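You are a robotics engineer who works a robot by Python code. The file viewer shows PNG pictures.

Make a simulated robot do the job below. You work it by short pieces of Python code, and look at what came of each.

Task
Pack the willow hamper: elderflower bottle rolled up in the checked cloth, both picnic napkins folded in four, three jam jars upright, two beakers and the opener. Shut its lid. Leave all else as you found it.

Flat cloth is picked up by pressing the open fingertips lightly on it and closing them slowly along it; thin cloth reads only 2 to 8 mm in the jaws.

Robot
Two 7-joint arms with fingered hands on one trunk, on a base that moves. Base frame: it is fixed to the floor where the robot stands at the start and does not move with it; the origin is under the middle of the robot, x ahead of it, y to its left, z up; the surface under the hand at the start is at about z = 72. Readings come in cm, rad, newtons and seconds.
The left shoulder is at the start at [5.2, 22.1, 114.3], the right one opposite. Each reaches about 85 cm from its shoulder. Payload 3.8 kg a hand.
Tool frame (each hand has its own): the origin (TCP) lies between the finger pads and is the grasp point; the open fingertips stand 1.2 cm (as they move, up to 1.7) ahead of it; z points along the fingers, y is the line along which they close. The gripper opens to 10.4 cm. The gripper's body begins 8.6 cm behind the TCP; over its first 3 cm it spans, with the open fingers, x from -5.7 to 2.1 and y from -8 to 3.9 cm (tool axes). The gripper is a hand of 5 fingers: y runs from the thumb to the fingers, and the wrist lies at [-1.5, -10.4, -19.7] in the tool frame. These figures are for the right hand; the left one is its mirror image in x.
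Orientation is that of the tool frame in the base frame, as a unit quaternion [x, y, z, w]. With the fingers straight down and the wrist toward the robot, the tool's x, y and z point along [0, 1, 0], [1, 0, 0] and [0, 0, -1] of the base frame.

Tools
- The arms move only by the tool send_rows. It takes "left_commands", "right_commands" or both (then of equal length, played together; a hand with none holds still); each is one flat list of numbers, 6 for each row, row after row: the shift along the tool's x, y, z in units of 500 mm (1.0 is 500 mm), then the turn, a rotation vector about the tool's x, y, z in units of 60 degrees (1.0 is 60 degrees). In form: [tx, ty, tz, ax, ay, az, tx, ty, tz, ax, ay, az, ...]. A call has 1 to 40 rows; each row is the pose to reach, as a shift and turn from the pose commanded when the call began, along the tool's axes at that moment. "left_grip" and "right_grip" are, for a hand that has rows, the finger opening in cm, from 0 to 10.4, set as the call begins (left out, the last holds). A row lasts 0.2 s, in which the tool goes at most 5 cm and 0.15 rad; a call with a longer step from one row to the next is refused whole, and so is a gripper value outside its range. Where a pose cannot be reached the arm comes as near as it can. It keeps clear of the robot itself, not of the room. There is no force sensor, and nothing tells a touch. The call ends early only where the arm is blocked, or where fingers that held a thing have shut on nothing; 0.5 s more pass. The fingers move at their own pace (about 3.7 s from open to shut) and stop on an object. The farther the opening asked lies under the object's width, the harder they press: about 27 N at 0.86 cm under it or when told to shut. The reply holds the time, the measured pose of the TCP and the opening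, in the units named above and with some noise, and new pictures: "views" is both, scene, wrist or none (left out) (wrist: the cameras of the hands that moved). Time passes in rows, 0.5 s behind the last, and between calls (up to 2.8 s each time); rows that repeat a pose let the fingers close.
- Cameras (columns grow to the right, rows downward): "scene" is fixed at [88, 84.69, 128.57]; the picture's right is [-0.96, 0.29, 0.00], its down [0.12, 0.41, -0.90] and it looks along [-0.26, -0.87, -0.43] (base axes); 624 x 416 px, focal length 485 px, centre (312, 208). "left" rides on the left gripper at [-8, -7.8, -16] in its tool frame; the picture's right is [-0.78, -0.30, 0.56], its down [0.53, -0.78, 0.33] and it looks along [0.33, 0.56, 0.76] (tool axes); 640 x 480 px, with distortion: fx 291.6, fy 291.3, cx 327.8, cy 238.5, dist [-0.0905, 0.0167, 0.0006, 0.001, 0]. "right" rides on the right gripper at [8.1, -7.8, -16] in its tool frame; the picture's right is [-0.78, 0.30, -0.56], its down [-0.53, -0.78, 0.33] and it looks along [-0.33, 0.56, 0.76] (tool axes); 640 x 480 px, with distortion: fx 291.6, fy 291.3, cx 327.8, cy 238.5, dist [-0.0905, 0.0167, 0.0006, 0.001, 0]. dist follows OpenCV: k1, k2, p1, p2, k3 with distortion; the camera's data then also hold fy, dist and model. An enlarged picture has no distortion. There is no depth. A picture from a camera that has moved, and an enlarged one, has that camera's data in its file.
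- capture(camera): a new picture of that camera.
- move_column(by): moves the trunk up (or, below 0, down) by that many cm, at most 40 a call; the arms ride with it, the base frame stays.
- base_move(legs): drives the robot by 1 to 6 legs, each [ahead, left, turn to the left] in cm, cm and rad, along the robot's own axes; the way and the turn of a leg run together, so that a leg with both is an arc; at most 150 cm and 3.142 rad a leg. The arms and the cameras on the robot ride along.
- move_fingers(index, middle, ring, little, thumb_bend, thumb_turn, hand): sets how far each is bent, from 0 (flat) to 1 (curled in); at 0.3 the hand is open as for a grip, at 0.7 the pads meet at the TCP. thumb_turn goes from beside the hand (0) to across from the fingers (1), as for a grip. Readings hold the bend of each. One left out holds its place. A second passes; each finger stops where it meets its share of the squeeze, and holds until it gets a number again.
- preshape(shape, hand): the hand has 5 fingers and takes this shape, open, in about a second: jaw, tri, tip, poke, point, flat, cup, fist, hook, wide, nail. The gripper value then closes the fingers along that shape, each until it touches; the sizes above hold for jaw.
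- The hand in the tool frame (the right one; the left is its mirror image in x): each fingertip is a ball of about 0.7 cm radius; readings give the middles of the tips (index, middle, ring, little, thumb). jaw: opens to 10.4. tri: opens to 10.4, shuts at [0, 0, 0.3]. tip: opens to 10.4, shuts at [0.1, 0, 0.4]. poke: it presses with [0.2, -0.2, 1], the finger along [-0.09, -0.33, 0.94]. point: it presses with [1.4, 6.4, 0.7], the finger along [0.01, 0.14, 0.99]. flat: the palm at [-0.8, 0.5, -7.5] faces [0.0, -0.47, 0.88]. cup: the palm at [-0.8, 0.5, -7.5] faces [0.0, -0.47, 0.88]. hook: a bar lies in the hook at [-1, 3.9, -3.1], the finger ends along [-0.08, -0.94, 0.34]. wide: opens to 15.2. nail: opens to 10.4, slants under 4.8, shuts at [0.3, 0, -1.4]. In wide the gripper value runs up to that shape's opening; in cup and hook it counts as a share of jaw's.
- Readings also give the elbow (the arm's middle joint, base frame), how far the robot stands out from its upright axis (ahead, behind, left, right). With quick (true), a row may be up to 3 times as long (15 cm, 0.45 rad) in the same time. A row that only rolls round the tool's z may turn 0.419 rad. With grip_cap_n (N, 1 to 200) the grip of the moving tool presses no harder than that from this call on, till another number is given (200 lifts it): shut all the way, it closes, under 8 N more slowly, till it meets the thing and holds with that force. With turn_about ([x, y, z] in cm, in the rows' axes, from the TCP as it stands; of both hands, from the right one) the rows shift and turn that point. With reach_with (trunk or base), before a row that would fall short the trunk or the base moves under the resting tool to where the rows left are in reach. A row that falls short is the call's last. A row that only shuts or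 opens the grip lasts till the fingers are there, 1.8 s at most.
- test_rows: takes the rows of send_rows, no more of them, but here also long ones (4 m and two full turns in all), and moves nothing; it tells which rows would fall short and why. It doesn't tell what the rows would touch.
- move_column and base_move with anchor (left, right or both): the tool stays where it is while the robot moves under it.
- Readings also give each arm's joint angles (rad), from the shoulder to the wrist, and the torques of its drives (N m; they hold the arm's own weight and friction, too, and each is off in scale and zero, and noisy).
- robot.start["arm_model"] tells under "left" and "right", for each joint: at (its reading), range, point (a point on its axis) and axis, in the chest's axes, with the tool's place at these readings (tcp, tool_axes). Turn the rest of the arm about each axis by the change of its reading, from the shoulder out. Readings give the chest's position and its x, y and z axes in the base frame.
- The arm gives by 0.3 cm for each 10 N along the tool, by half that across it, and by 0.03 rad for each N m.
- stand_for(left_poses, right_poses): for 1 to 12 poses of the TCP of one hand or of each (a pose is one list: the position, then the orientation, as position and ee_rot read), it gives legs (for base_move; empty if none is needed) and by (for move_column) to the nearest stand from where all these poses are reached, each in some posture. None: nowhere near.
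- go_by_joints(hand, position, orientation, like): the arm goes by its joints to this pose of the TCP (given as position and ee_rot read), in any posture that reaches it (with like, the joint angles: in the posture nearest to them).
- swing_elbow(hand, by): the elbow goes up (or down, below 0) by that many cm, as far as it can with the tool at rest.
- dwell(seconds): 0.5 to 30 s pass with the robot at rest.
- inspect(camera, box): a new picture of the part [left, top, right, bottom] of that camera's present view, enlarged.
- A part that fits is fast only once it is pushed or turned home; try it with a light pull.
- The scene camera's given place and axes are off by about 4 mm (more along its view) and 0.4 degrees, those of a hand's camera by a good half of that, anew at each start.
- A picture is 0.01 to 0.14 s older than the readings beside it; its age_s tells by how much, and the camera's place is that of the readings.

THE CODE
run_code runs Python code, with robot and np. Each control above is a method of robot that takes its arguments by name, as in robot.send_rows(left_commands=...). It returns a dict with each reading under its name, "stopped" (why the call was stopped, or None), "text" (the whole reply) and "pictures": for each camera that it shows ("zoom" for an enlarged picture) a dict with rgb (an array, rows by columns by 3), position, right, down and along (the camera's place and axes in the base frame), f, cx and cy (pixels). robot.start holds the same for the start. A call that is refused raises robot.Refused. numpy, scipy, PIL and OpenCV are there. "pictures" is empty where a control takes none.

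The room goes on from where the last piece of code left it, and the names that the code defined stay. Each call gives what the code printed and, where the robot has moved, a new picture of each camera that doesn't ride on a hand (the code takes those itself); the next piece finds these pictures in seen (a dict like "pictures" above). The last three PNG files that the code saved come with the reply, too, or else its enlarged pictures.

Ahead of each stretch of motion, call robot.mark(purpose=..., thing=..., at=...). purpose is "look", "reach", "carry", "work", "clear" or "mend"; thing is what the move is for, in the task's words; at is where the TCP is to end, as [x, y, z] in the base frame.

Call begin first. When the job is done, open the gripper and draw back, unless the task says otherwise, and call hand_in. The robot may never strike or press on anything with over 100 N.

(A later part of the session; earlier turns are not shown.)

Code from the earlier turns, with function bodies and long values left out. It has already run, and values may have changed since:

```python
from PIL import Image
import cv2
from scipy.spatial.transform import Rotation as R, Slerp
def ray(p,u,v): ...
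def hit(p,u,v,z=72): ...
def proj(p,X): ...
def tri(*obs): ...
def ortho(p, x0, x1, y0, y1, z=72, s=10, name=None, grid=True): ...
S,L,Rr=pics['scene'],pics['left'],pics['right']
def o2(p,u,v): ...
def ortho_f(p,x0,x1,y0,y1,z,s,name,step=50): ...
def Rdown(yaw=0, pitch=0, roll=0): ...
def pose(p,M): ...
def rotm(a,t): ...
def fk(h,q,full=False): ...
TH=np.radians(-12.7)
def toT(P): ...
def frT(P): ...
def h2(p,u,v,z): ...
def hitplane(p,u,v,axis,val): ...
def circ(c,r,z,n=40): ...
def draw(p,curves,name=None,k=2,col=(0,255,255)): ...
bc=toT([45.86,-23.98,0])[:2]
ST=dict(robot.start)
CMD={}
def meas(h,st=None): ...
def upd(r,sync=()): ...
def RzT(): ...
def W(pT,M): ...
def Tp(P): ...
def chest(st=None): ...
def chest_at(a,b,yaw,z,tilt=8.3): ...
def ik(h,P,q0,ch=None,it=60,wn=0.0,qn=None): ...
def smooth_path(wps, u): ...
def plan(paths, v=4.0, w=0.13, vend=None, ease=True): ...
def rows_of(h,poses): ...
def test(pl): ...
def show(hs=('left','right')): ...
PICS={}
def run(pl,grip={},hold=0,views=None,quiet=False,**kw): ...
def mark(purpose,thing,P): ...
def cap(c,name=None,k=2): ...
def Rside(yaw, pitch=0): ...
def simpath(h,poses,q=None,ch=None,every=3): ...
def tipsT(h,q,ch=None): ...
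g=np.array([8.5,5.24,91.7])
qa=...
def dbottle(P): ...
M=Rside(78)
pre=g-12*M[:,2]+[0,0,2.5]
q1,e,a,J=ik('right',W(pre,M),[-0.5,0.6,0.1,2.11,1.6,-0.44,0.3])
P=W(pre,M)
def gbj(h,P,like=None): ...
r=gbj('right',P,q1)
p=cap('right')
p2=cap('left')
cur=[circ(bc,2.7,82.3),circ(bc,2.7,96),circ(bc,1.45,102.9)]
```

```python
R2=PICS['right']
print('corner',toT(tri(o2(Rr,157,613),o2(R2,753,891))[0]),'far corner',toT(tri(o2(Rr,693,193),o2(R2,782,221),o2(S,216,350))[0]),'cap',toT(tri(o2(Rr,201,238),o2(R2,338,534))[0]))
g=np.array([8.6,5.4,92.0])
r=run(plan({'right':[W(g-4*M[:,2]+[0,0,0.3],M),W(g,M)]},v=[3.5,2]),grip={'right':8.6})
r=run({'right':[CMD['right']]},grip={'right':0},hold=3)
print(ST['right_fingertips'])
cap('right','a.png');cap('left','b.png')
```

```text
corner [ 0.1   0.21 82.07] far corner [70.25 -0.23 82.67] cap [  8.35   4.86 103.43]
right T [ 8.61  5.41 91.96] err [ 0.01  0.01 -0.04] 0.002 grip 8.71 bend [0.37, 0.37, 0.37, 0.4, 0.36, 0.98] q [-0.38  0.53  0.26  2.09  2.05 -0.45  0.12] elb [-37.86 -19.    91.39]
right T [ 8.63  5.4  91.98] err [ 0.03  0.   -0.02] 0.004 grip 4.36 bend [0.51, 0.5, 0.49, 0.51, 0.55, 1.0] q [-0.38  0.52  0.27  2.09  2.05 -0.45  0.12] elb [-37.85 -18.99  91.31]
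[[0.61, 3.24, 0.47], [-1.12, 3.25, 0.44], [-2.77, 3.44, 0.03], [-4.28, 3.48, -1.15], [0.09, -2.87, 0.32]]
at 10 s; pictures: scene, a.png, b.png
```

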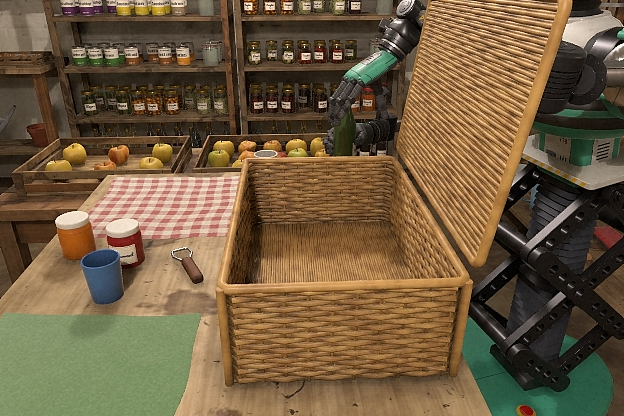

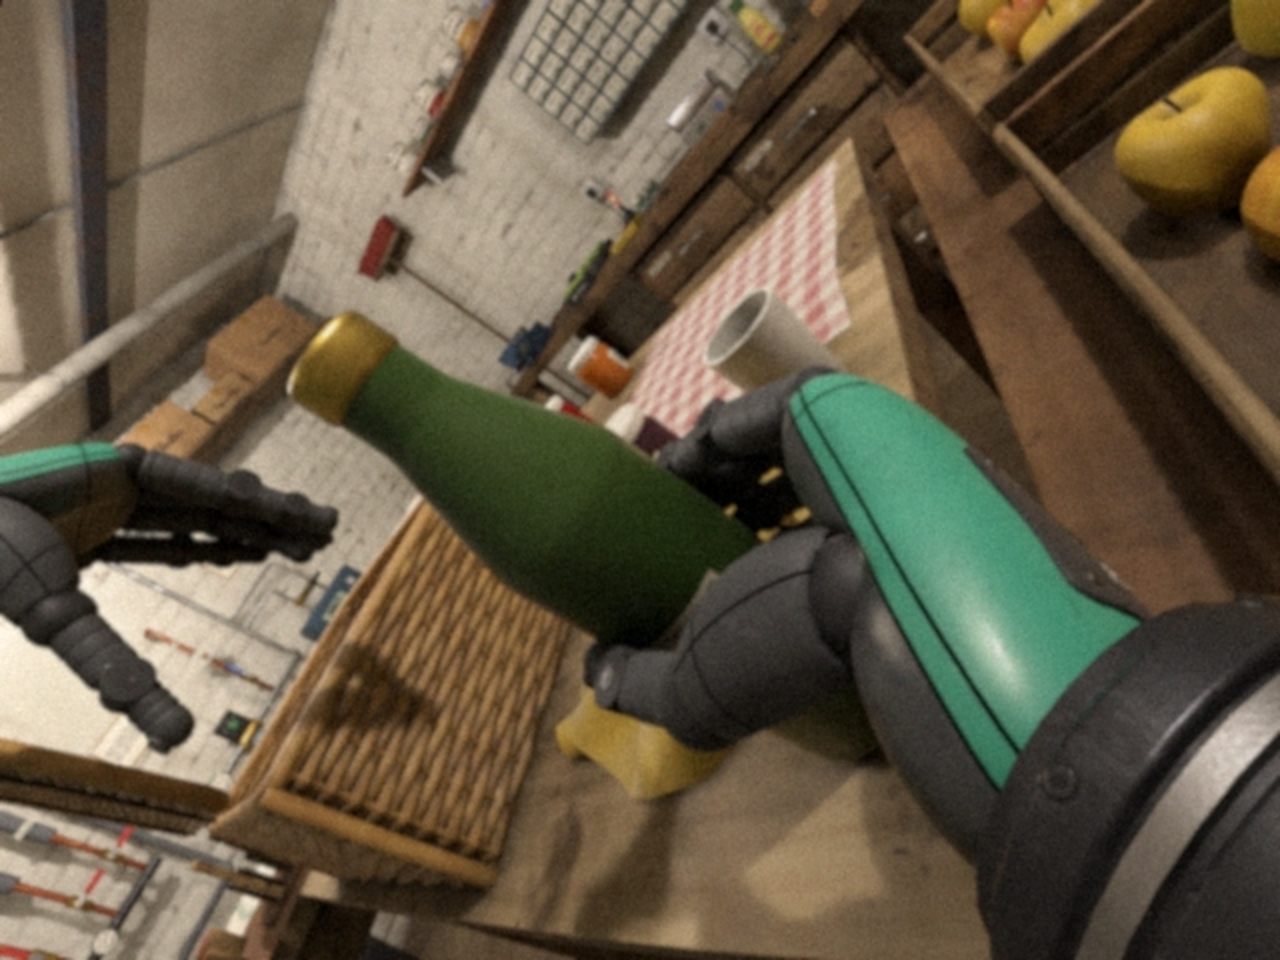

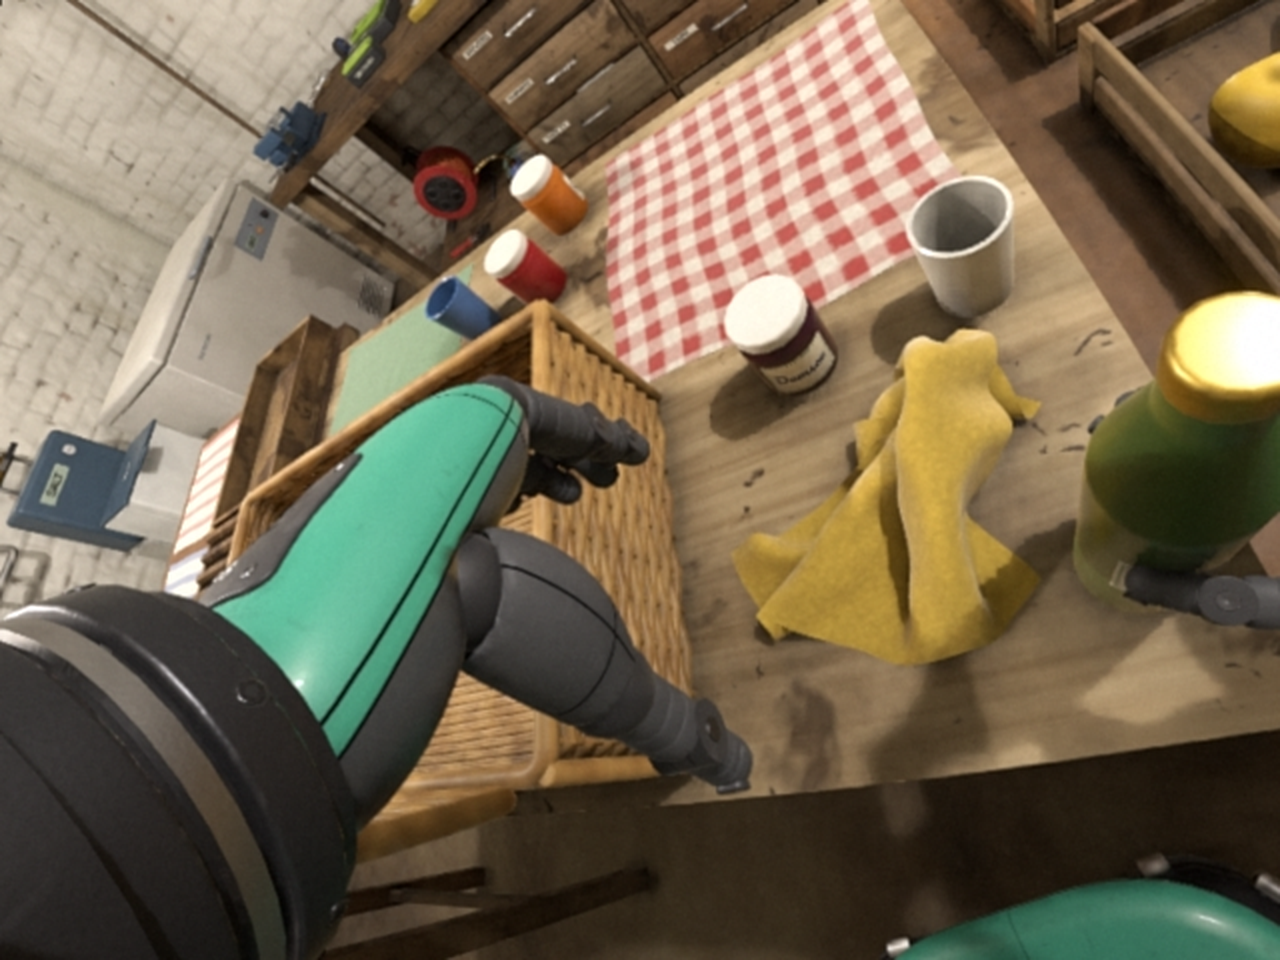

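```python
Pc=(np.array([50,-27,104.]),Rside(42))
pl=plan({'right':[W(g+[0,0,6],M),Pc]},v=[3,4]);test(pl)
mark('carry','elderflower bottle',frT([52,18,86]))
r=run(pl);print(ST['stands out'],ST['right_elbow'])
cap('right','a.png')
def basepose():
    x,y,th=ST['robot x, y, heading'];return np.r_[toT([x,y]),th-TH]
def leg_to(a,b,yaw,frm=None):
    f=basepose() if frm is None else frm
    d=np.array([a,b])-f[:2];t=np.radians(yaw)-f[2];t=(t+np.pi)%(2*np.pi)-np.pi
    c,s=np.cos(f[2]),np.sin(f[2]);d=np.array([c*d[0]+s*d[1],-s*d[0]+c*d[1]])
    if abs(t)>1e-4:
        V=np.array([[np.sin(t),-(1-np.cos(t))],[1-np.cos(t),np.sin(t)]])/t;d=np.linalg.solve(V,d)
    return [float(d[0]),float(d[1]),float(t)]
def along_leg(f,leg,s):
    t=leg[2]*s;d=np.array(leg[:2])*s
    if abs(t)>1e-6:d=np.array([[np.sin(t),-(1-np.cos(t))],[1-np.cos(t),np.sin(t)]])/t@d
    c,sn=np.cos(f[2]),np.sin(f[2]);return np.array([f[0]+c*d[0]-sn*d[1],f[1]+sn*d[0]+c*d[1],f[2]+t])
def carried(f0,f,PT):
    t=f[2]-f0[2];c,s=np.cos(t),np.sin(t);d=np.atleast_2d(PT)[:,:2]-f0[:2]
    return d@np.array([[c,s],[-s,c]])+f[:2]
f0=basepose();print(f0)
l1=leg_to(-44,-12,0);f1=along_leg(f0,l1,1);l2=leg_to(-52,-50,-60,f1)
pts=np.array([toT(ST['left_elbow']),toT(ST['left_position']),toT(ST['right_position'])])
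for f,l in[(f0,l1),(f1,l2)]:
    print(l)
    for s in np.linspace(0,1,5):
        ff=along_leg(f,l,s);print(ff,carried(f0,ff,pts).ravel())
```

```text
7 rows: every row is in reach
right T [ 13.36   3.22 103.96] err [ 0.04  0.01 -0.04] 0.005 grip 4.29 bend [0.51, 0.51, 0.5, 0.52, 0.55, 1.0] q [-0.84  1.33  0.58  2.4   2.49  0.62  0.3 ] elb [-28.36 -30.59 109.3 ]
[57.0, 32.0, 30.0, 58.0] [1.91, -50.81, 109.3]
[-40.89  18.7    0.22]
[-6.49840051806615, -30.227358111334397, -0.22165681500327983]
[-40.89  18.7    0.22] [-13.39  50.31   8.35  20.72  13.36   3.22]
[-41.03  10.97   0.17] [-11.82  41.01   8.25  10.26  12.28  -7.49]
[-41.59   3.26   0.11] [-10.76  31.64   7.57  -0.17  10.61 -18.12]
[-42.59  -4.4    0.06] [-10.23  22.22   6.31 -10.55   8.36 -28.65]
[-44. -12.   0.] [-10.22  12.79   4.48 -20.85   5.52 -39.03]
[12.641556015798479, -38.650978125236534, -1.0471975511965974]
[-44. -12.   0.] [-10.22  12.79   4.48 -20.85   5.52 -39.03]
[-42.13 -21.96  -0.26] [ -3.09  -6.76   2.4  -43.06  -1.3  -60.89]
[-42.91 -32.07  -0.52] [ -1.26 -27.49  -5.35 -63.98 -13.54 -80.24]
[-46.27 -41.63  -0.79] [ -4.86 -47.99 -18.25 -82.17 -30.37 -95.76]
[-52.   -50.    -1.05] [ -13.64  -66.86  -35.42  -96.41  -50.65 -106.4 ]
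at 12 s; pictures: scene, a.png
```

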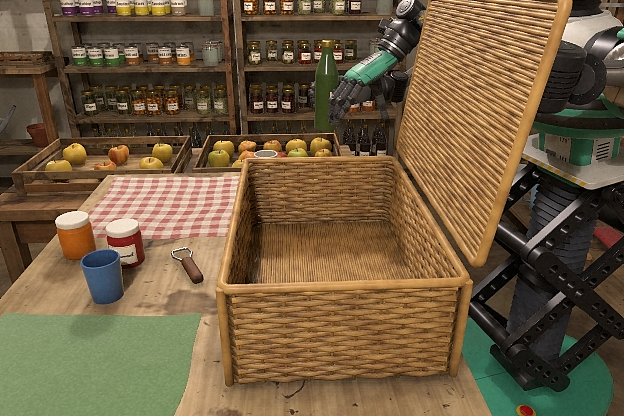

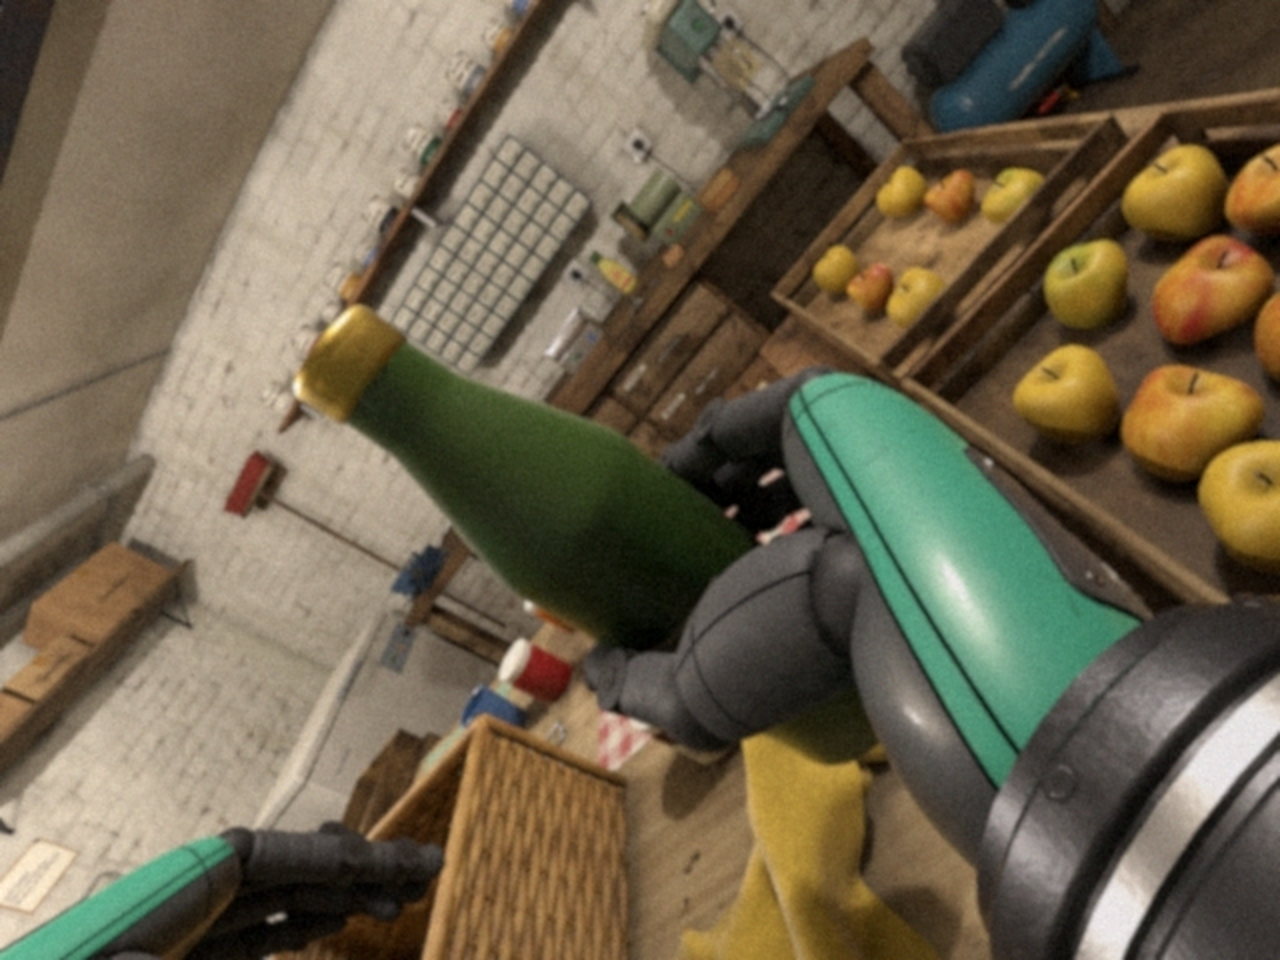

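```python
mark('carry','elderflower bottle',frT([52,18,86]))
r=upd(robot.swing_elbow(hand='right',by=-19));show(['right']);print(ST['stands out'])
l1=leg_to(-47,-8,0);f1=along_leg(f0,l1,1);l2=leg_to(-50,-40,-55,f1)
def drive(legs,**kw):
    r=upd(robot.base_move(legs=legs,**kw),sync=('left','right'));PICS.update(r['pictures'])
    b=basepose();print('base',b[:2],np.degrees(b[2]).round(1),r['stopped'],ST['stands out'],'grips',ST['left_grip_width'],ST['right_grip_width']);return r
r=drive([l1,l2])
R3=cap('right','a.png');L3=cap('left','b.png')
```

```text
right T [ 13.39   3.15 103.99] err [ 0.07 -0.06 -0.01] 0.003 grip 4.29 bend [0.51, 0.51, 0.5, 0.52, 0.55, 1.0] q [-0.44  0.97  0.31  2.41  2.83  0.46 -0.31] elb [-32.31 -27.27  99.61]
[57.0, 32.0, 30.0, 55.0]
base [-50.44 -40.15] -54.7 None [57.0, 39.0, 33.0, 55.0] grips 10.36 4.22
at 19 s; pictures: scene, a.png, b.png
```

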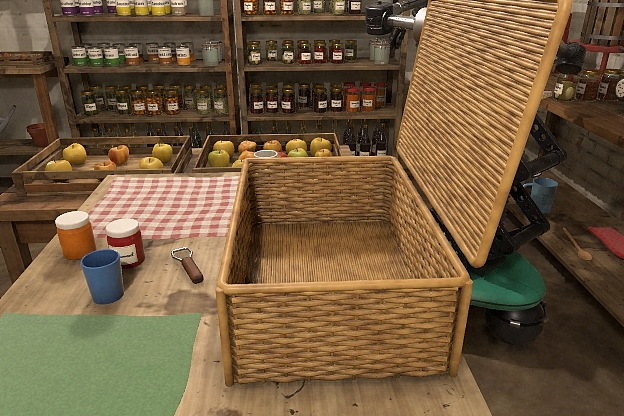

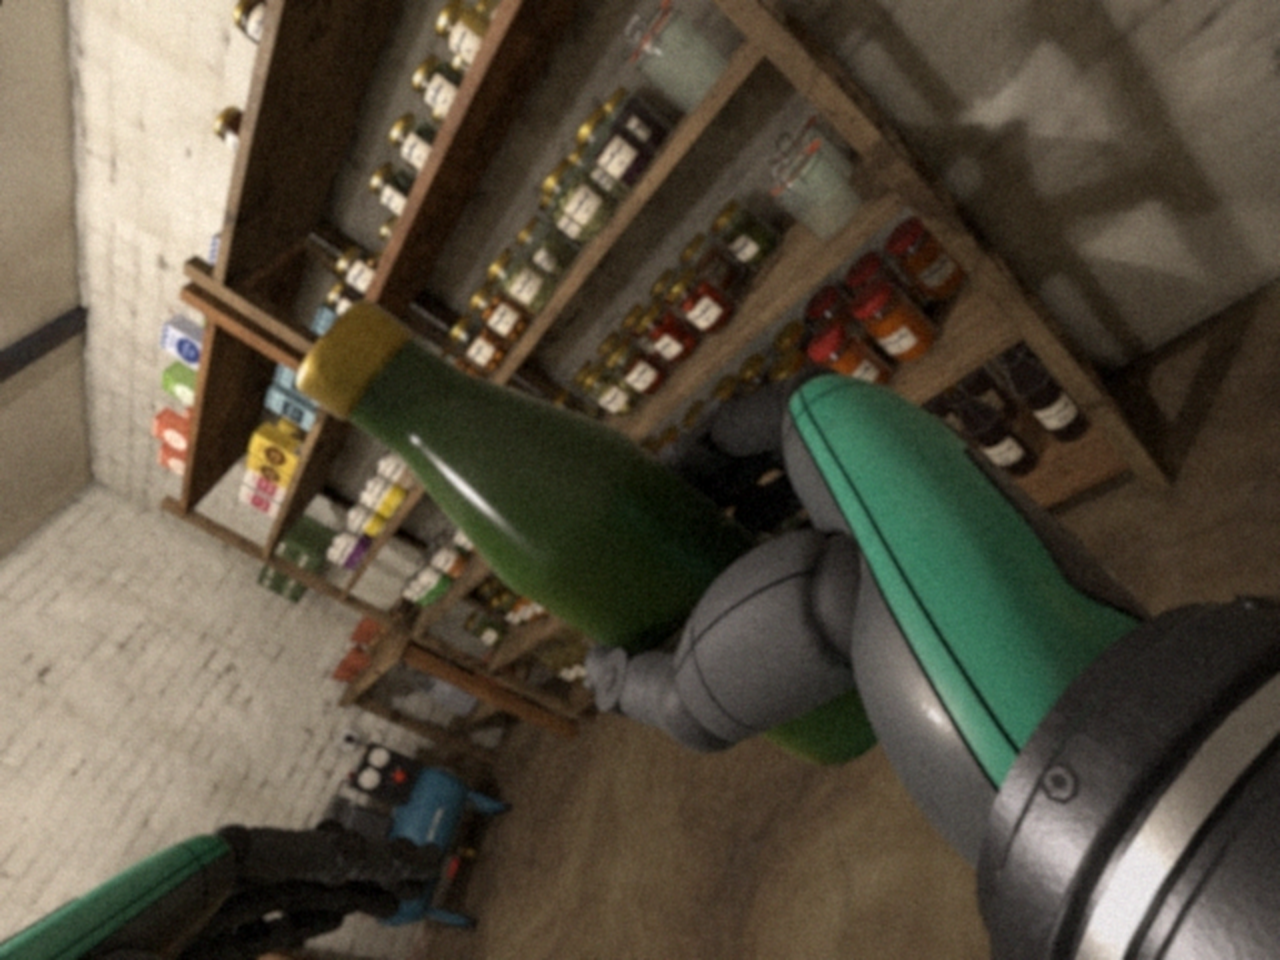

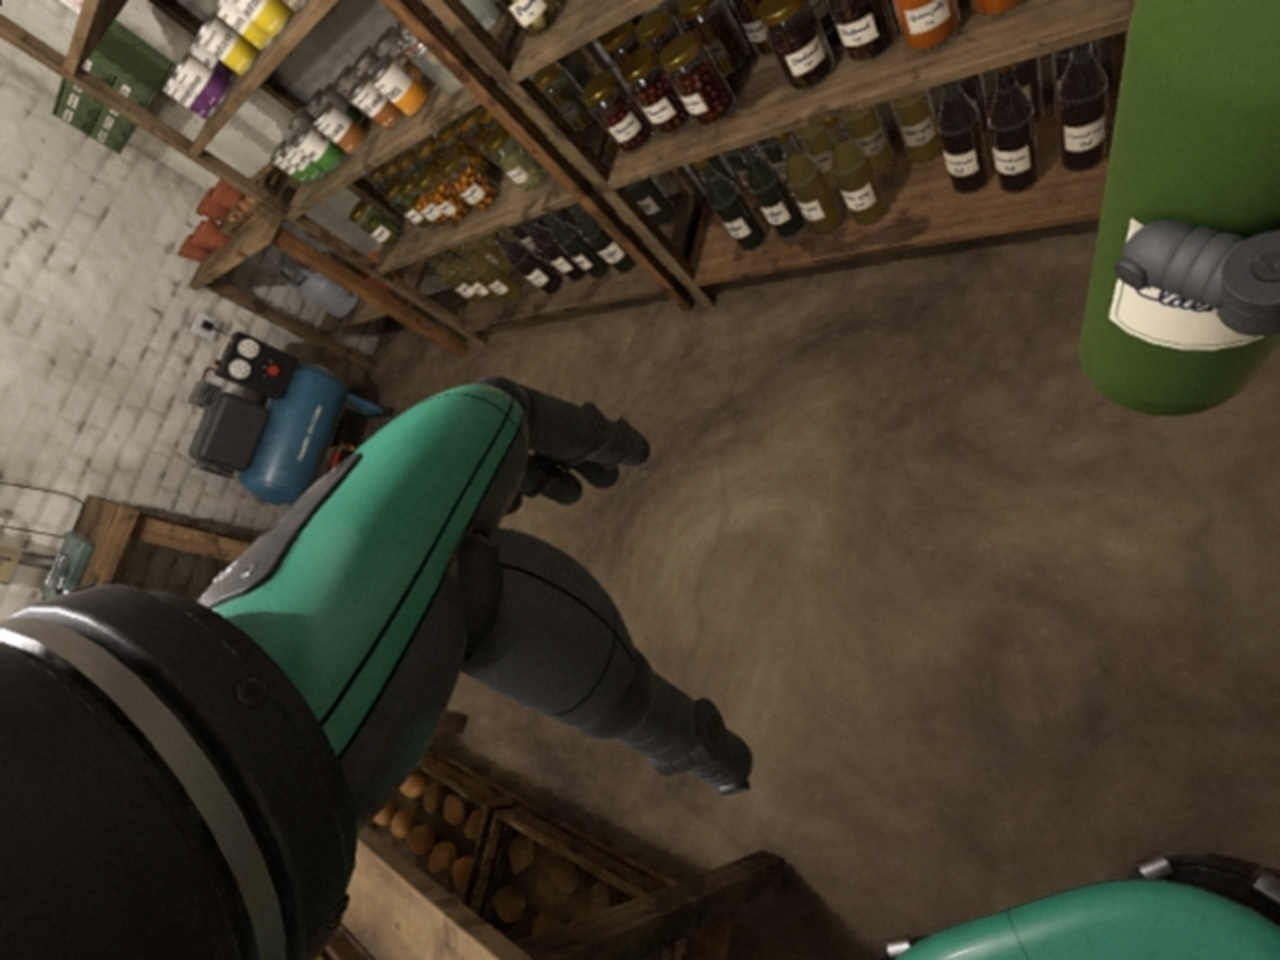

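```python
def orthoT(p,a0,a1,b0,b1,z,s=10,name=None,step=5,flip=False,alpha=0.3):
    As=np.arange(a1,a0,-1/s);Bs=np.arange(b1,b0,-1/s)
    if flip: As=np.arange(a0,a1,1/s);Bs=np.arange(b0,b1,1/s)
    B,A=np.meshgrid(Bs,As);P=frT(np.stack([A.ravel(),B.ravel(),np.full(A.size,z)],1))
    uv=proj(p,P).astype(np.float32);Q=P-p['position'];dd=Q@p['along']
    uv[(dd<=0)|(np.hypot(Q@p['right'],Q@p['down'])>1.8*dd)]=-10
    uv=uv.reshape(A.shape+(2,));im=cv2.remap(np.ascontiguousarray(p['rgb']),uv[...,0],uv[...,1],cv2.INTER_CUBIC)
    if step:
        ov=im.copy();ra=lambda a:int(round(((a-a0) if flip else (a1-a))*s));cb=lambda b:int(round(((b-b0) if flip else (b1-b))*s))
        La=range(int(np.ceil(a0/step))*step,int(a1)+1,step);Lb=range(int(np.ceil(b0/step))*step,int(b1)+1,step)
        for a in La: cv2.line(ov,(0,ra(a)),(im.shape[1],ra(a)),(0,255,255),1)
        for b in Lb: cv2.line(ov,(cb(b),0),(cb(b),im.shape[0]),(0,255,255),1)
        im=cv2.addWeighted(im,1-alpha,ov,alpha,0)
        for a in La: cv2.putText(im,str(a),(2,ra(a)-2),0,0.45,(0,255,255),1)
        for b in Lb: cv2.putText(im,str(b),(cb(b)+2,12),0,0.45,(0,255,255),1)
    if name: Image.fromarray(im).save(name)
    return im
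print('shelf feet',h2(L3,705,305,0),h2(L3,482,345,0),h2(R3,1170,487,0),'potting leg',h2(L3,462,352,0),h2(R3,572,735,0),'compr feet',h2(L3,392,413,0),h2(R3,510,808,0),h2(R3,473,922,0))
print('bench legs',h2(L3,770,852,0),h2(L3,462,716,0))
print('workbench corner',toT(tri(o2(L3,138,508),o2(Rr,1050,303),o2(PICS_old if 0 else L3,138,508))[0]))
orthoT(L3,-100,300,-250,50,0,s=2.4,name='a.png',step=50)
print(R3['position'],toT(R3['position']))
```

```text
shelf feet [  49.23 -177.63    0.  ] [ 155.66 -180.39    0.  ] [ -51.19 -174.8     0.  ] potting leg [ 168.79 -179.12    0.  ] [ 170.33 -176.83    0.  ] compr feet [ 210.4 -154.1    0. ] [ 211.89 -151.44   -0.  ] [ 213.69 -106.79    0.  ]
bench legs [  6.19 -48.41   0.  ] [105.61 -49.28  -0.  ]
workbench corner [191.36 -85.7   78.91]
[-38.6  -98.18 111.88] [-57.46 -85.71 111.88]
at 19 s; pictures: a.png
```

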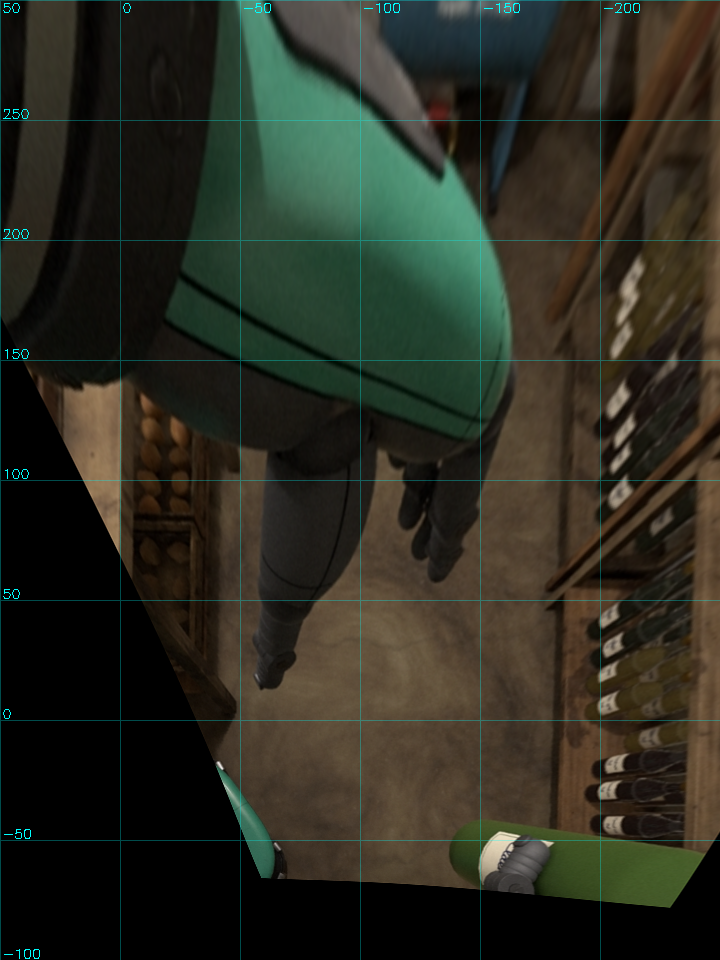

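```python
def B(p,M):
    x,y,th=ST['robot x, y, heading'];Rz=R.from_euler('z',th).as_matrix()
    return np.array([x,y,0])+Rz@np.array(p,float),Rz@M
pl=plan({'left':[B([56,17,106],Rdown(-8,28))],'right':[B([56,-17,101],Rside(52))]});test(pl)
simpath('left',pl['left'],every=20);simpath('right',pl['right'],every=20)
f0=basepose();l1=leg_to(-15,-101,-5);f1=along_leg(f0,l1,1);l2=leg_to(75,-100,10,f1)
for f,l in[(f0,l1),(f1,l2)]:
    print(l)
    for s in np.linspace(0,1,5):
        ff=along_leg(f,l,s);print(ff,'to bench corner %.0f'%np.hypot(min(ff[0],0),min(ff[1]+52,0)))
```

```text
9 rows: every row is in reach
0 [ 1.76  0.23 -1.4   1.76  0.97 -1.68  1.43] 0.0 0.00 elb [ -9.57 -53.25 115.95] wr [-33.41 -75.22 121.67]
8 [ 1.66  1.18 -1.37  2.22  0.67 -1.05  1.13] 0.0 0.00 elb [ -0.43 -28.15 114.11] wr [-11.33 -58.9  118.51]
0 [-0.41  0.98  0.28  2.4   2.82  0.46 -0.31] 0.0 0.00 elb [-89.08 -66.9   99.42] wr [-60.14 -82.37 102.27]
8 [ 0.19  0.92 -0.34  2.19  2.81  0.45 -0.38] 0.0 0.00 elb [-82.04 -73.46  95.98] wr [-51.14 -84.31  99.5 ]
[62.97016553608257, -36.274883710332624, 0.8670767223970035]
[-50.44 -40.15  -0.95] to bench corner 50
[-46.8  -57.91  -0.74] to bench corner 47
[-39.42 -74.48  -0.52] to bench corner 45
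[-28.65 -89.07  -0.3 ] to bench corner 47
[ -15.   -101.     -0.09] to bench corner 51
[90.21537470609994, -2.935071405722203, 0.2617993877991496]
[ -15.   -101.     -0.09] to bench corner 51
[   7.48 -102.96   -0.02] to bench corner 51
[  30.03 -103.45    0.04] to bench corner 51
[  52.57 -102.46    0.11] to bench corner 50
[  75.   -100.      0.17] to bench corner 48
at 19 s; pictures: scene
```

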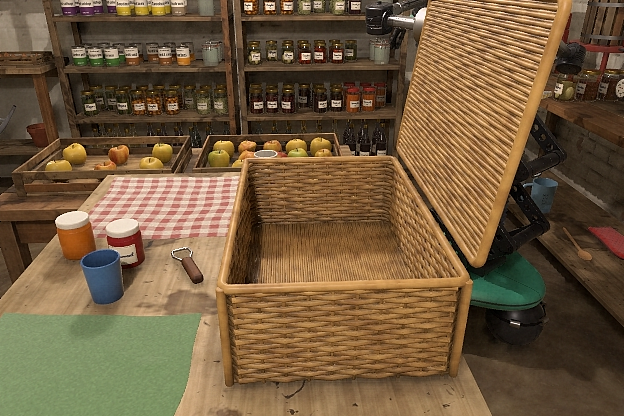

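```python
Sn=PICS['scene']
print('rear bench shelf edge',[toT(hit(Sn,u,v,15)) for u,v in [(540,238),(620,322)]],'top',[toT(hit(Sn,u,v,88)) for u,v in [(547,108),(622,152)]])
mark('carry','elderflower bottle',frT([52,18,86]))
r=run(pl);print(ST['stands out'])
r=drive([l1,l2])
R4=cap('right','a.png');L4=cap('left','b.png')
```

```text
rear bench shelf edge [array([-99.  , -76.94,  15.  ]), array([-96.72, -13.44,  15.  ])] top [array([-67.33, -39.9 ,  88.  ]), array([-62.71,   7.03,  88.  ])]
left T [ -4.2  -75.92 106.02] err [-0.01  0.09  0.02] 0.003 grip 10.36 bend [0.3, 0.3, 0.3, 0.3, 0.3, 0.97] q [ 1.64  1.18 -1.35  2.23  0.67 -1.06  1.12] elb [ -0.34 -28.05 113.88]
right T [-32.   -95.61 101.05] err [-0.07  0.06  0.05] 0.004 grip 4.22 bend [0.52, 0.51, 0.5, 0.52, 0.55, 1.0] q [ 0.24  1.01 -0.41  2.19  2.71  0.49 -0.21] elb [-82.7  -74.71  98.12]
[62.0, 39.0, 55.0, 54.0]
base [  75.28 -100.61] 10.1 None [62.0, 35.0, 55.0, 54.0] grips 10.36 4.22
at 35 s; pictures: scene, a.png, b.png
```

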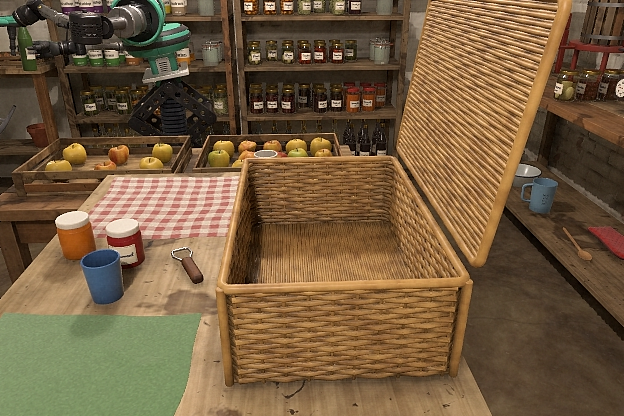

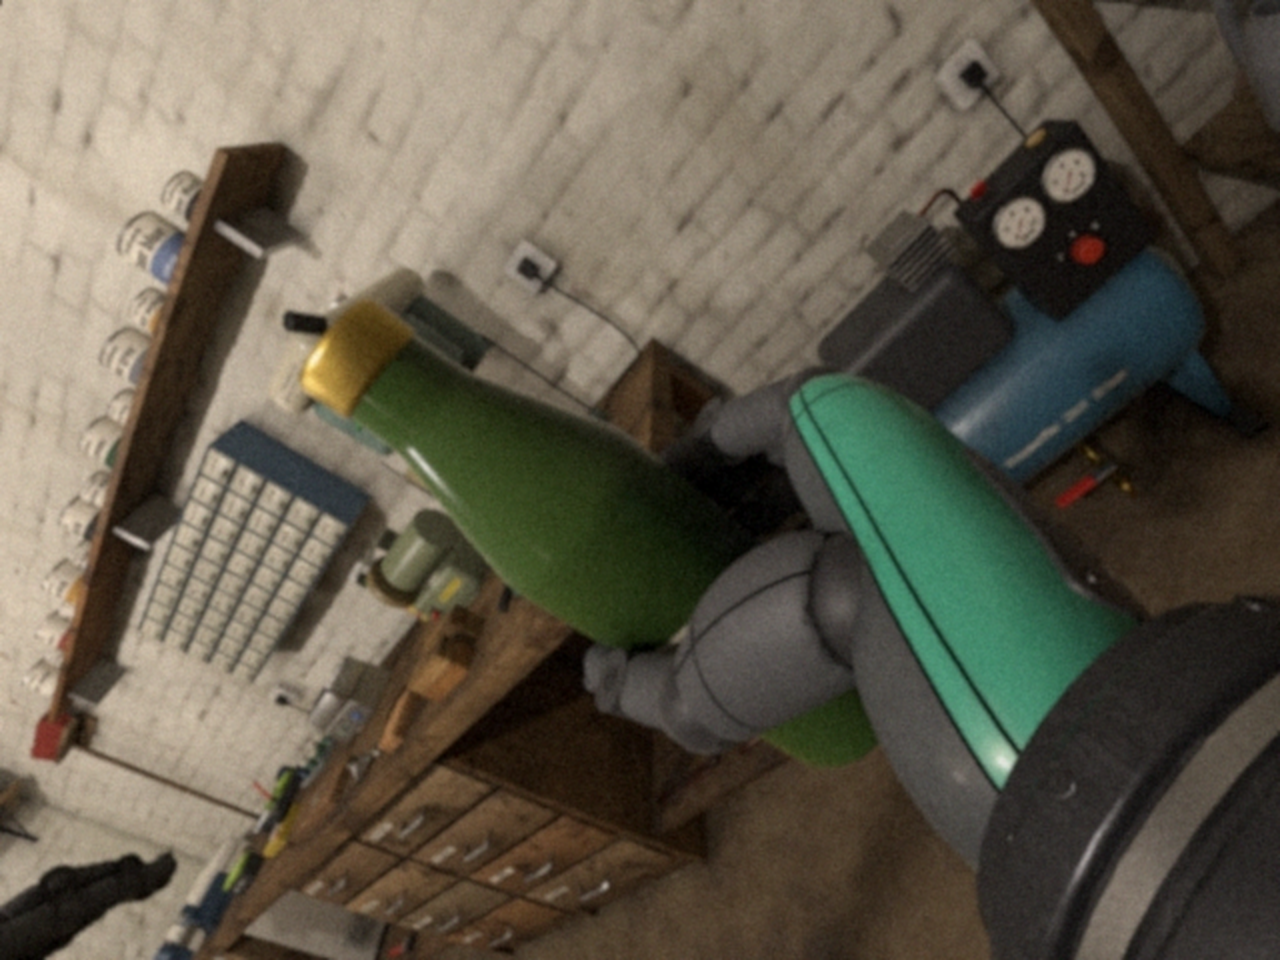

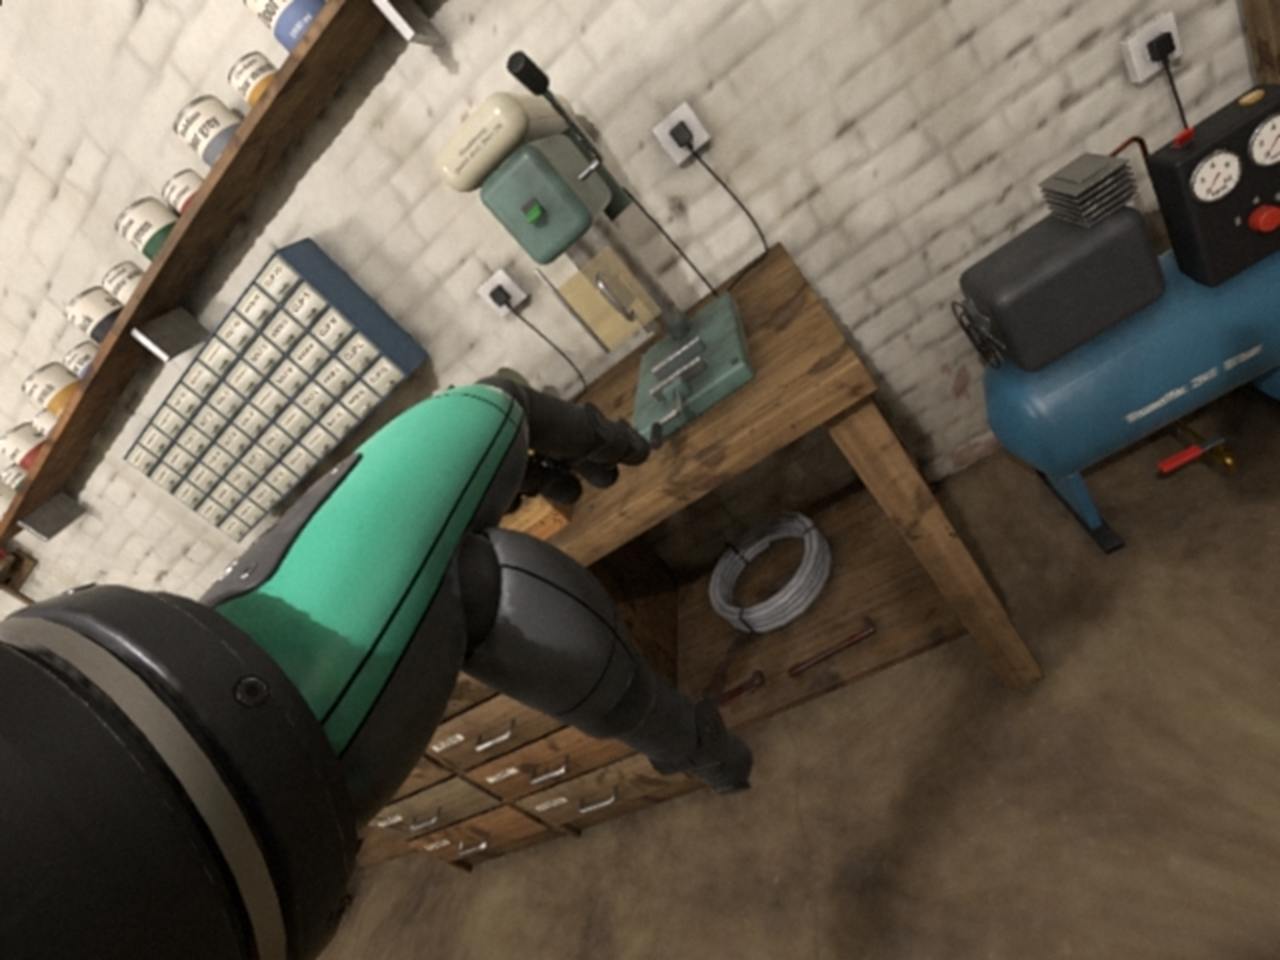

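```python
print('leg',h2(L4,1020,690,0),h2(L4,1043,677,0),'drawers',h2(L4,580,832,0),h2(L4,470,868,0),h2(R4,707,860,0),h2(R4,595,915,0),'compr',h2(L4,1117,550,0))
print('top corner',toT(tri(o2(L4,876,386),o2(L3,138,508))[0]),toT(tri(o2(L4,876,386),o2(R3,868,40))[0]) if 0 else '')
print('back corner',toT(tri(o2(L4,779,243),o2(R4,653,340))[0]))
print('knob',toT(tri(o2(L4,527,72),o2(R4,305,322))[0]),toT(tri(o2(L4,527,72),o2(Rr,1228,135))[0]))
print('press button',toT(tri(o2(L4,533,212),o2(Rr,1150,127))[0]))
print('top edge',[h2(L4,u,v,80) for u,v in [(876,386),(700,475),(560,545)]])
print('handles',toT(tri(o2(L4,597,803),o2(R4,592,893))[0]),toT(tri(o2(L4,495,740),o2(R4,476,852))[0]))
print('bench far end',h2(S,0,418,72),h2(S,0,392,72),h2(S,28,345,78),h2(S,115,277,78))
print(ST['chest position'],ST['robot x, y, heading'])
z=robot.inspect(camera='scene',box=[0,0,300,200])
```

```text
leg [183.04 -76.26   0.  ] [183.64 -81.17   0.  ] drawers [190.18  43.08   0.  ] [191.18  92.13   0.  ] [187.56  -3.57   0.  ] [188.31  45.43   0.  ] compr [ 202.47 -106.77    0.  ]
top corner [172.95 -84.42  81.36] 
back corner [243.47 -84.33  82.86]
knob [191.14 -72.11 130.69] [198.79 -71.1  132.03]
press button [200.92 -59.15 119.94]
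top edge [array([175.24, -83.42,  80.  ]), array([180.44, -58.15,  80.  ]), array([186.46, -29.75,  80.  ])]
handles [179.58  13.29  23.14] [178.49  11.2   55.48]
bench far end [102.    -4.22  72.  ] [106.44 -13.29  72.  ] [102.39 -16.21  78.  ] [103.13 -49.31  78.  ]
[88.86, -141.68, 114.85] [87.62, -141.9, -0.045]
at 35 s; pictures: 061_zoom.png
```

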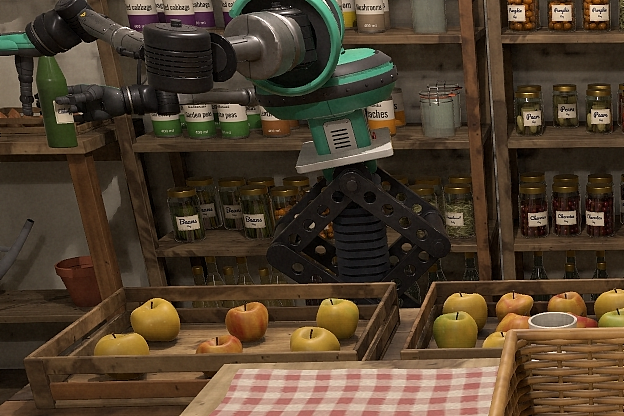

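```python
for z in [15,20,25,30,35]:
    a=[hit(*o2(S,u,v),z)[:2]-[0.52,0.03] for u,v in [(1226,770),(1200,715),(1150,680),(940,640),(1215,825)]]
    b=[hit(*o2(L,u,v),z)[:2]-[0.52,0.03] for u,v in [(905,958),(1000,915),(1140,880),(1220,895),(1278,928)]]
    print(z,np.array(a).round(0).tolist(),np.linalg.norm(a,axis=1),np.array(b).round(0).tolist(),np.linalg.norm(b,axis=1))
print([hit(*o2(L,u,v),9)[:2]-[0.52,0.03] for u,v in [(897,947),(1155,867),(1270,885),(1210,860)]])
p=cap('scene');pr,Mr=meas('right')
cur=[pr+np.outer([-9.6,11.2],Mr[:,0]),np.array([[87.62,-141.9,0],[87.62,-141.9,114]])]
a=draw(p,cur,k=4)[0:700,0:1000]
b=np.array(Image.fromarray(Sn['rgb'][100:416,424:624]).resize((443,700),Image.LANCZOS))
Image.fromarray(np.hstack([a,b])).save('a.png')
```

```text
15 [[-34.0, 4.0], [-40.0, -7.0], [-38.0, -16.0], [-10.0, -36.0], [-24.0, 12.0]] [34.23 40.32 41.58 37.36 26.69] [[20.0, 19.0], [22.0, 4.0], [21.0, -14.0], [17.0, -21.0], [13.0, -24.0]] [27.81 22.07 24.99 26.99 27.32]
20 [[-29.0, 8.0], [-34.0, -3.0], [-33.0, -12.0], [-5.0, -31.0], [-19.0, 15.0]] [29.66 34.28 34.81 31.24 24.31] [[21.0, 17.0], [23.0, 3.0], [22.0, -14.0], [18.0, -21.0], [14.0, -24.0]] [27.38 22.81 25.87 27.57 27.67]
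25 [[-23.0, 11.0], [-29.0, 1.0], [-27.0, -7.0], [-1.0, -25.0], [-14.0, 19.0]] [25.89 28.62 28.21 25.48 23.21] [[22.0, 16.0], [24.0, 2.0], [23.0, -14.0], [19.0, -21.0], [15.0, -24.0]] [27.09 23.61 26.76 28.19 28.08]
30 [[-18.0, 15.0], [-23.0, 5.0], [-22.0, -3.0], [3.0, -20.0], [-9.0, 22.0]] [23.29 23.62 21.92 20.39 23.55] [[23.0, 14.0], [24.0, 1.0], [24.0, -15.0], [20.0, -20.0], [17.0, -23.0]] [26.95 24.46 27.65 28.84 28.56]
35 [[-13.0, 18.0], [-17.0, 9.0], [-16.0, 2.0], [7.0, -15.0], [-4.0, 25.0]] [22.3  19.8  16.31 16.59 25.27] [[24.0, 12.0], [25.0, -0.0], [24.0, -15.0], [21.0, -20.0], [18.0, -23.0]] [26.96 25.35 28.55 29.52 29.1 ]
[array([20.53, 21.85]), array([ 20.29, -16.48]), array([ 15.03, -26.82]), array([ 19.15, -22.72])]
at 35 s; pictures: a.png
```

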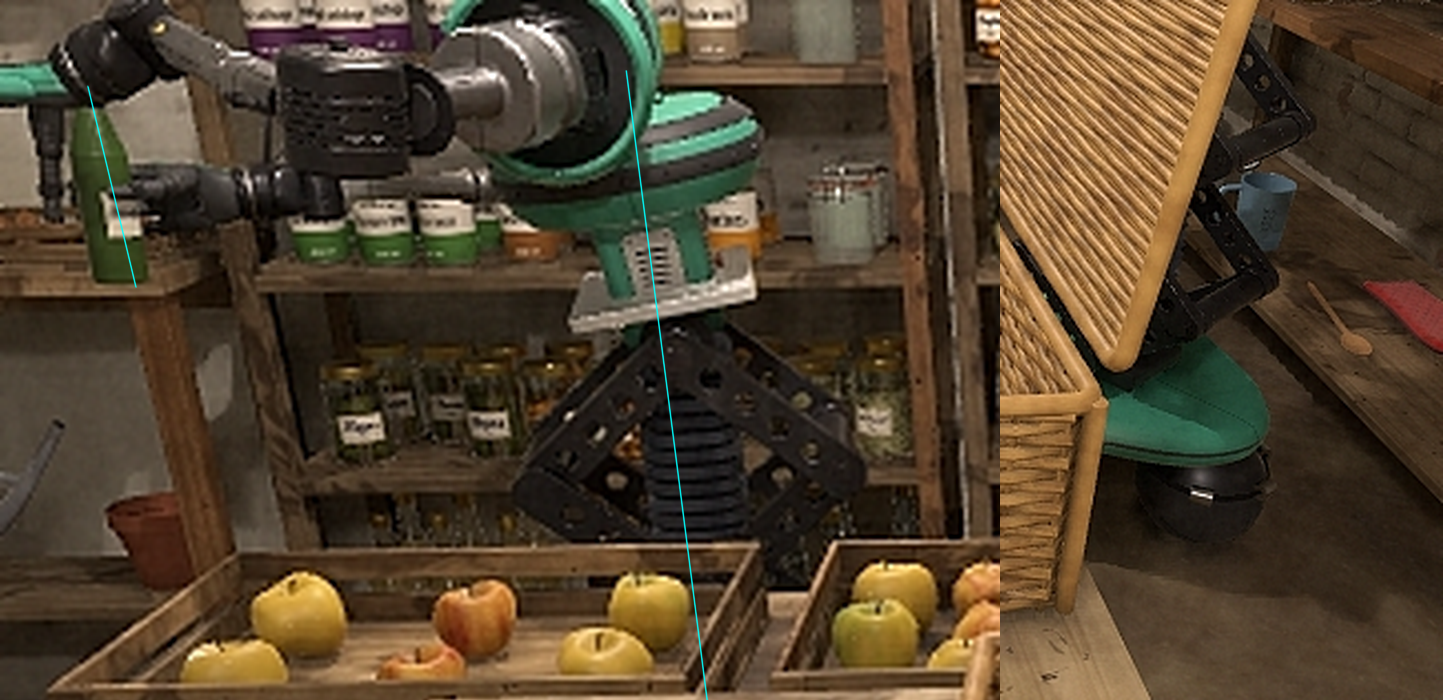

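```python
f0=basepose();l1=leg_to(112,-112,85);f1=along_leg(f0,l1,1);l2=leg_to(140,-100,179.9,f1)
pts=np.array([toT(ST['left_elbow']),toT(ST['right_elbow']),toT(ST['left_position']),toT(ST['right_position'])])
for f,l in[(f0,l1),(f1,l2)]:
    print(np.array(l))
    for s in np.linspace(0,1,5):
        ff=along_leg(f,l,s);print(ff,'bench %.0f'%np.hypot(max(ff[0]-107.5,0),min(ff[1]+52,0)),'wb %.0f'%np.hypot(min(ff[0]-178,0),min(ff[1]+85,0)),carried(f0,ff,pts).round(0).ravel())
mark('carry','elderflower bottle',frT([52,18,86]))
r=drive([l1,l2])
R5=cap('right','a.png');L5=cap('left','b.png')
```

```text
[ 17.6  -37.39   1.31]
[  75.28 -100.61    0.18] bench 49 wb 104 [  86.  -50.   92. -144.  127.  -74.  133. -107.]
[  82.51 -107.92    0.5 ] bench 56 wb 98 [  76.  -56.  113. -144.  123.  -66.  139.  -96.]
[  91.71 -112.53    0.83] bench 61 wb 91 [  69.  -66.  132. -137.  117.  -60.  142.  -83.]
[ 101.9  -113.94    1.16] bench 62 wb 81 [  65.  -77.  148. -124.  109.  -56.  140.  -70.]
[ 112.   -112.      1.48] bench 60 wb 71 [  66.  -89.  159. -107.  100.  -55.  134.  -58.]
[-11.29 -32.33   1.66]
[ 112.   -112.      1.48] bench 60 wb 71 [  66.  -89.  159. -107.  100.  -55.  134.  -58.]
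[ 120.3  -113.82    1.9 ] bench 63 wb 64 [  69. -111.  161.  -90.   86.  -66.  118.  -56.]
[ 128.64 -112.15    2.31] bench 64 wb 56 [  80. -131.  156.  -74.   78.  -83.  103.  -60.]
[ 135.59 -107.27    2.73] bench 62 wb 48 [  99. -144.  146.  -62.   77. -100.   91.  -69.]
[ 140.   -100.      3.14] bench 58 wb 41 [ 121. -148.  131.  -54.   84. -117.   84.  -83.]
base [139.67 -99.19] 180.1 None [62.0, 36.0, 55.0, 54.0] grips 10.36 4.12
at 43 s; pictures: scene, a.png, b.png
```

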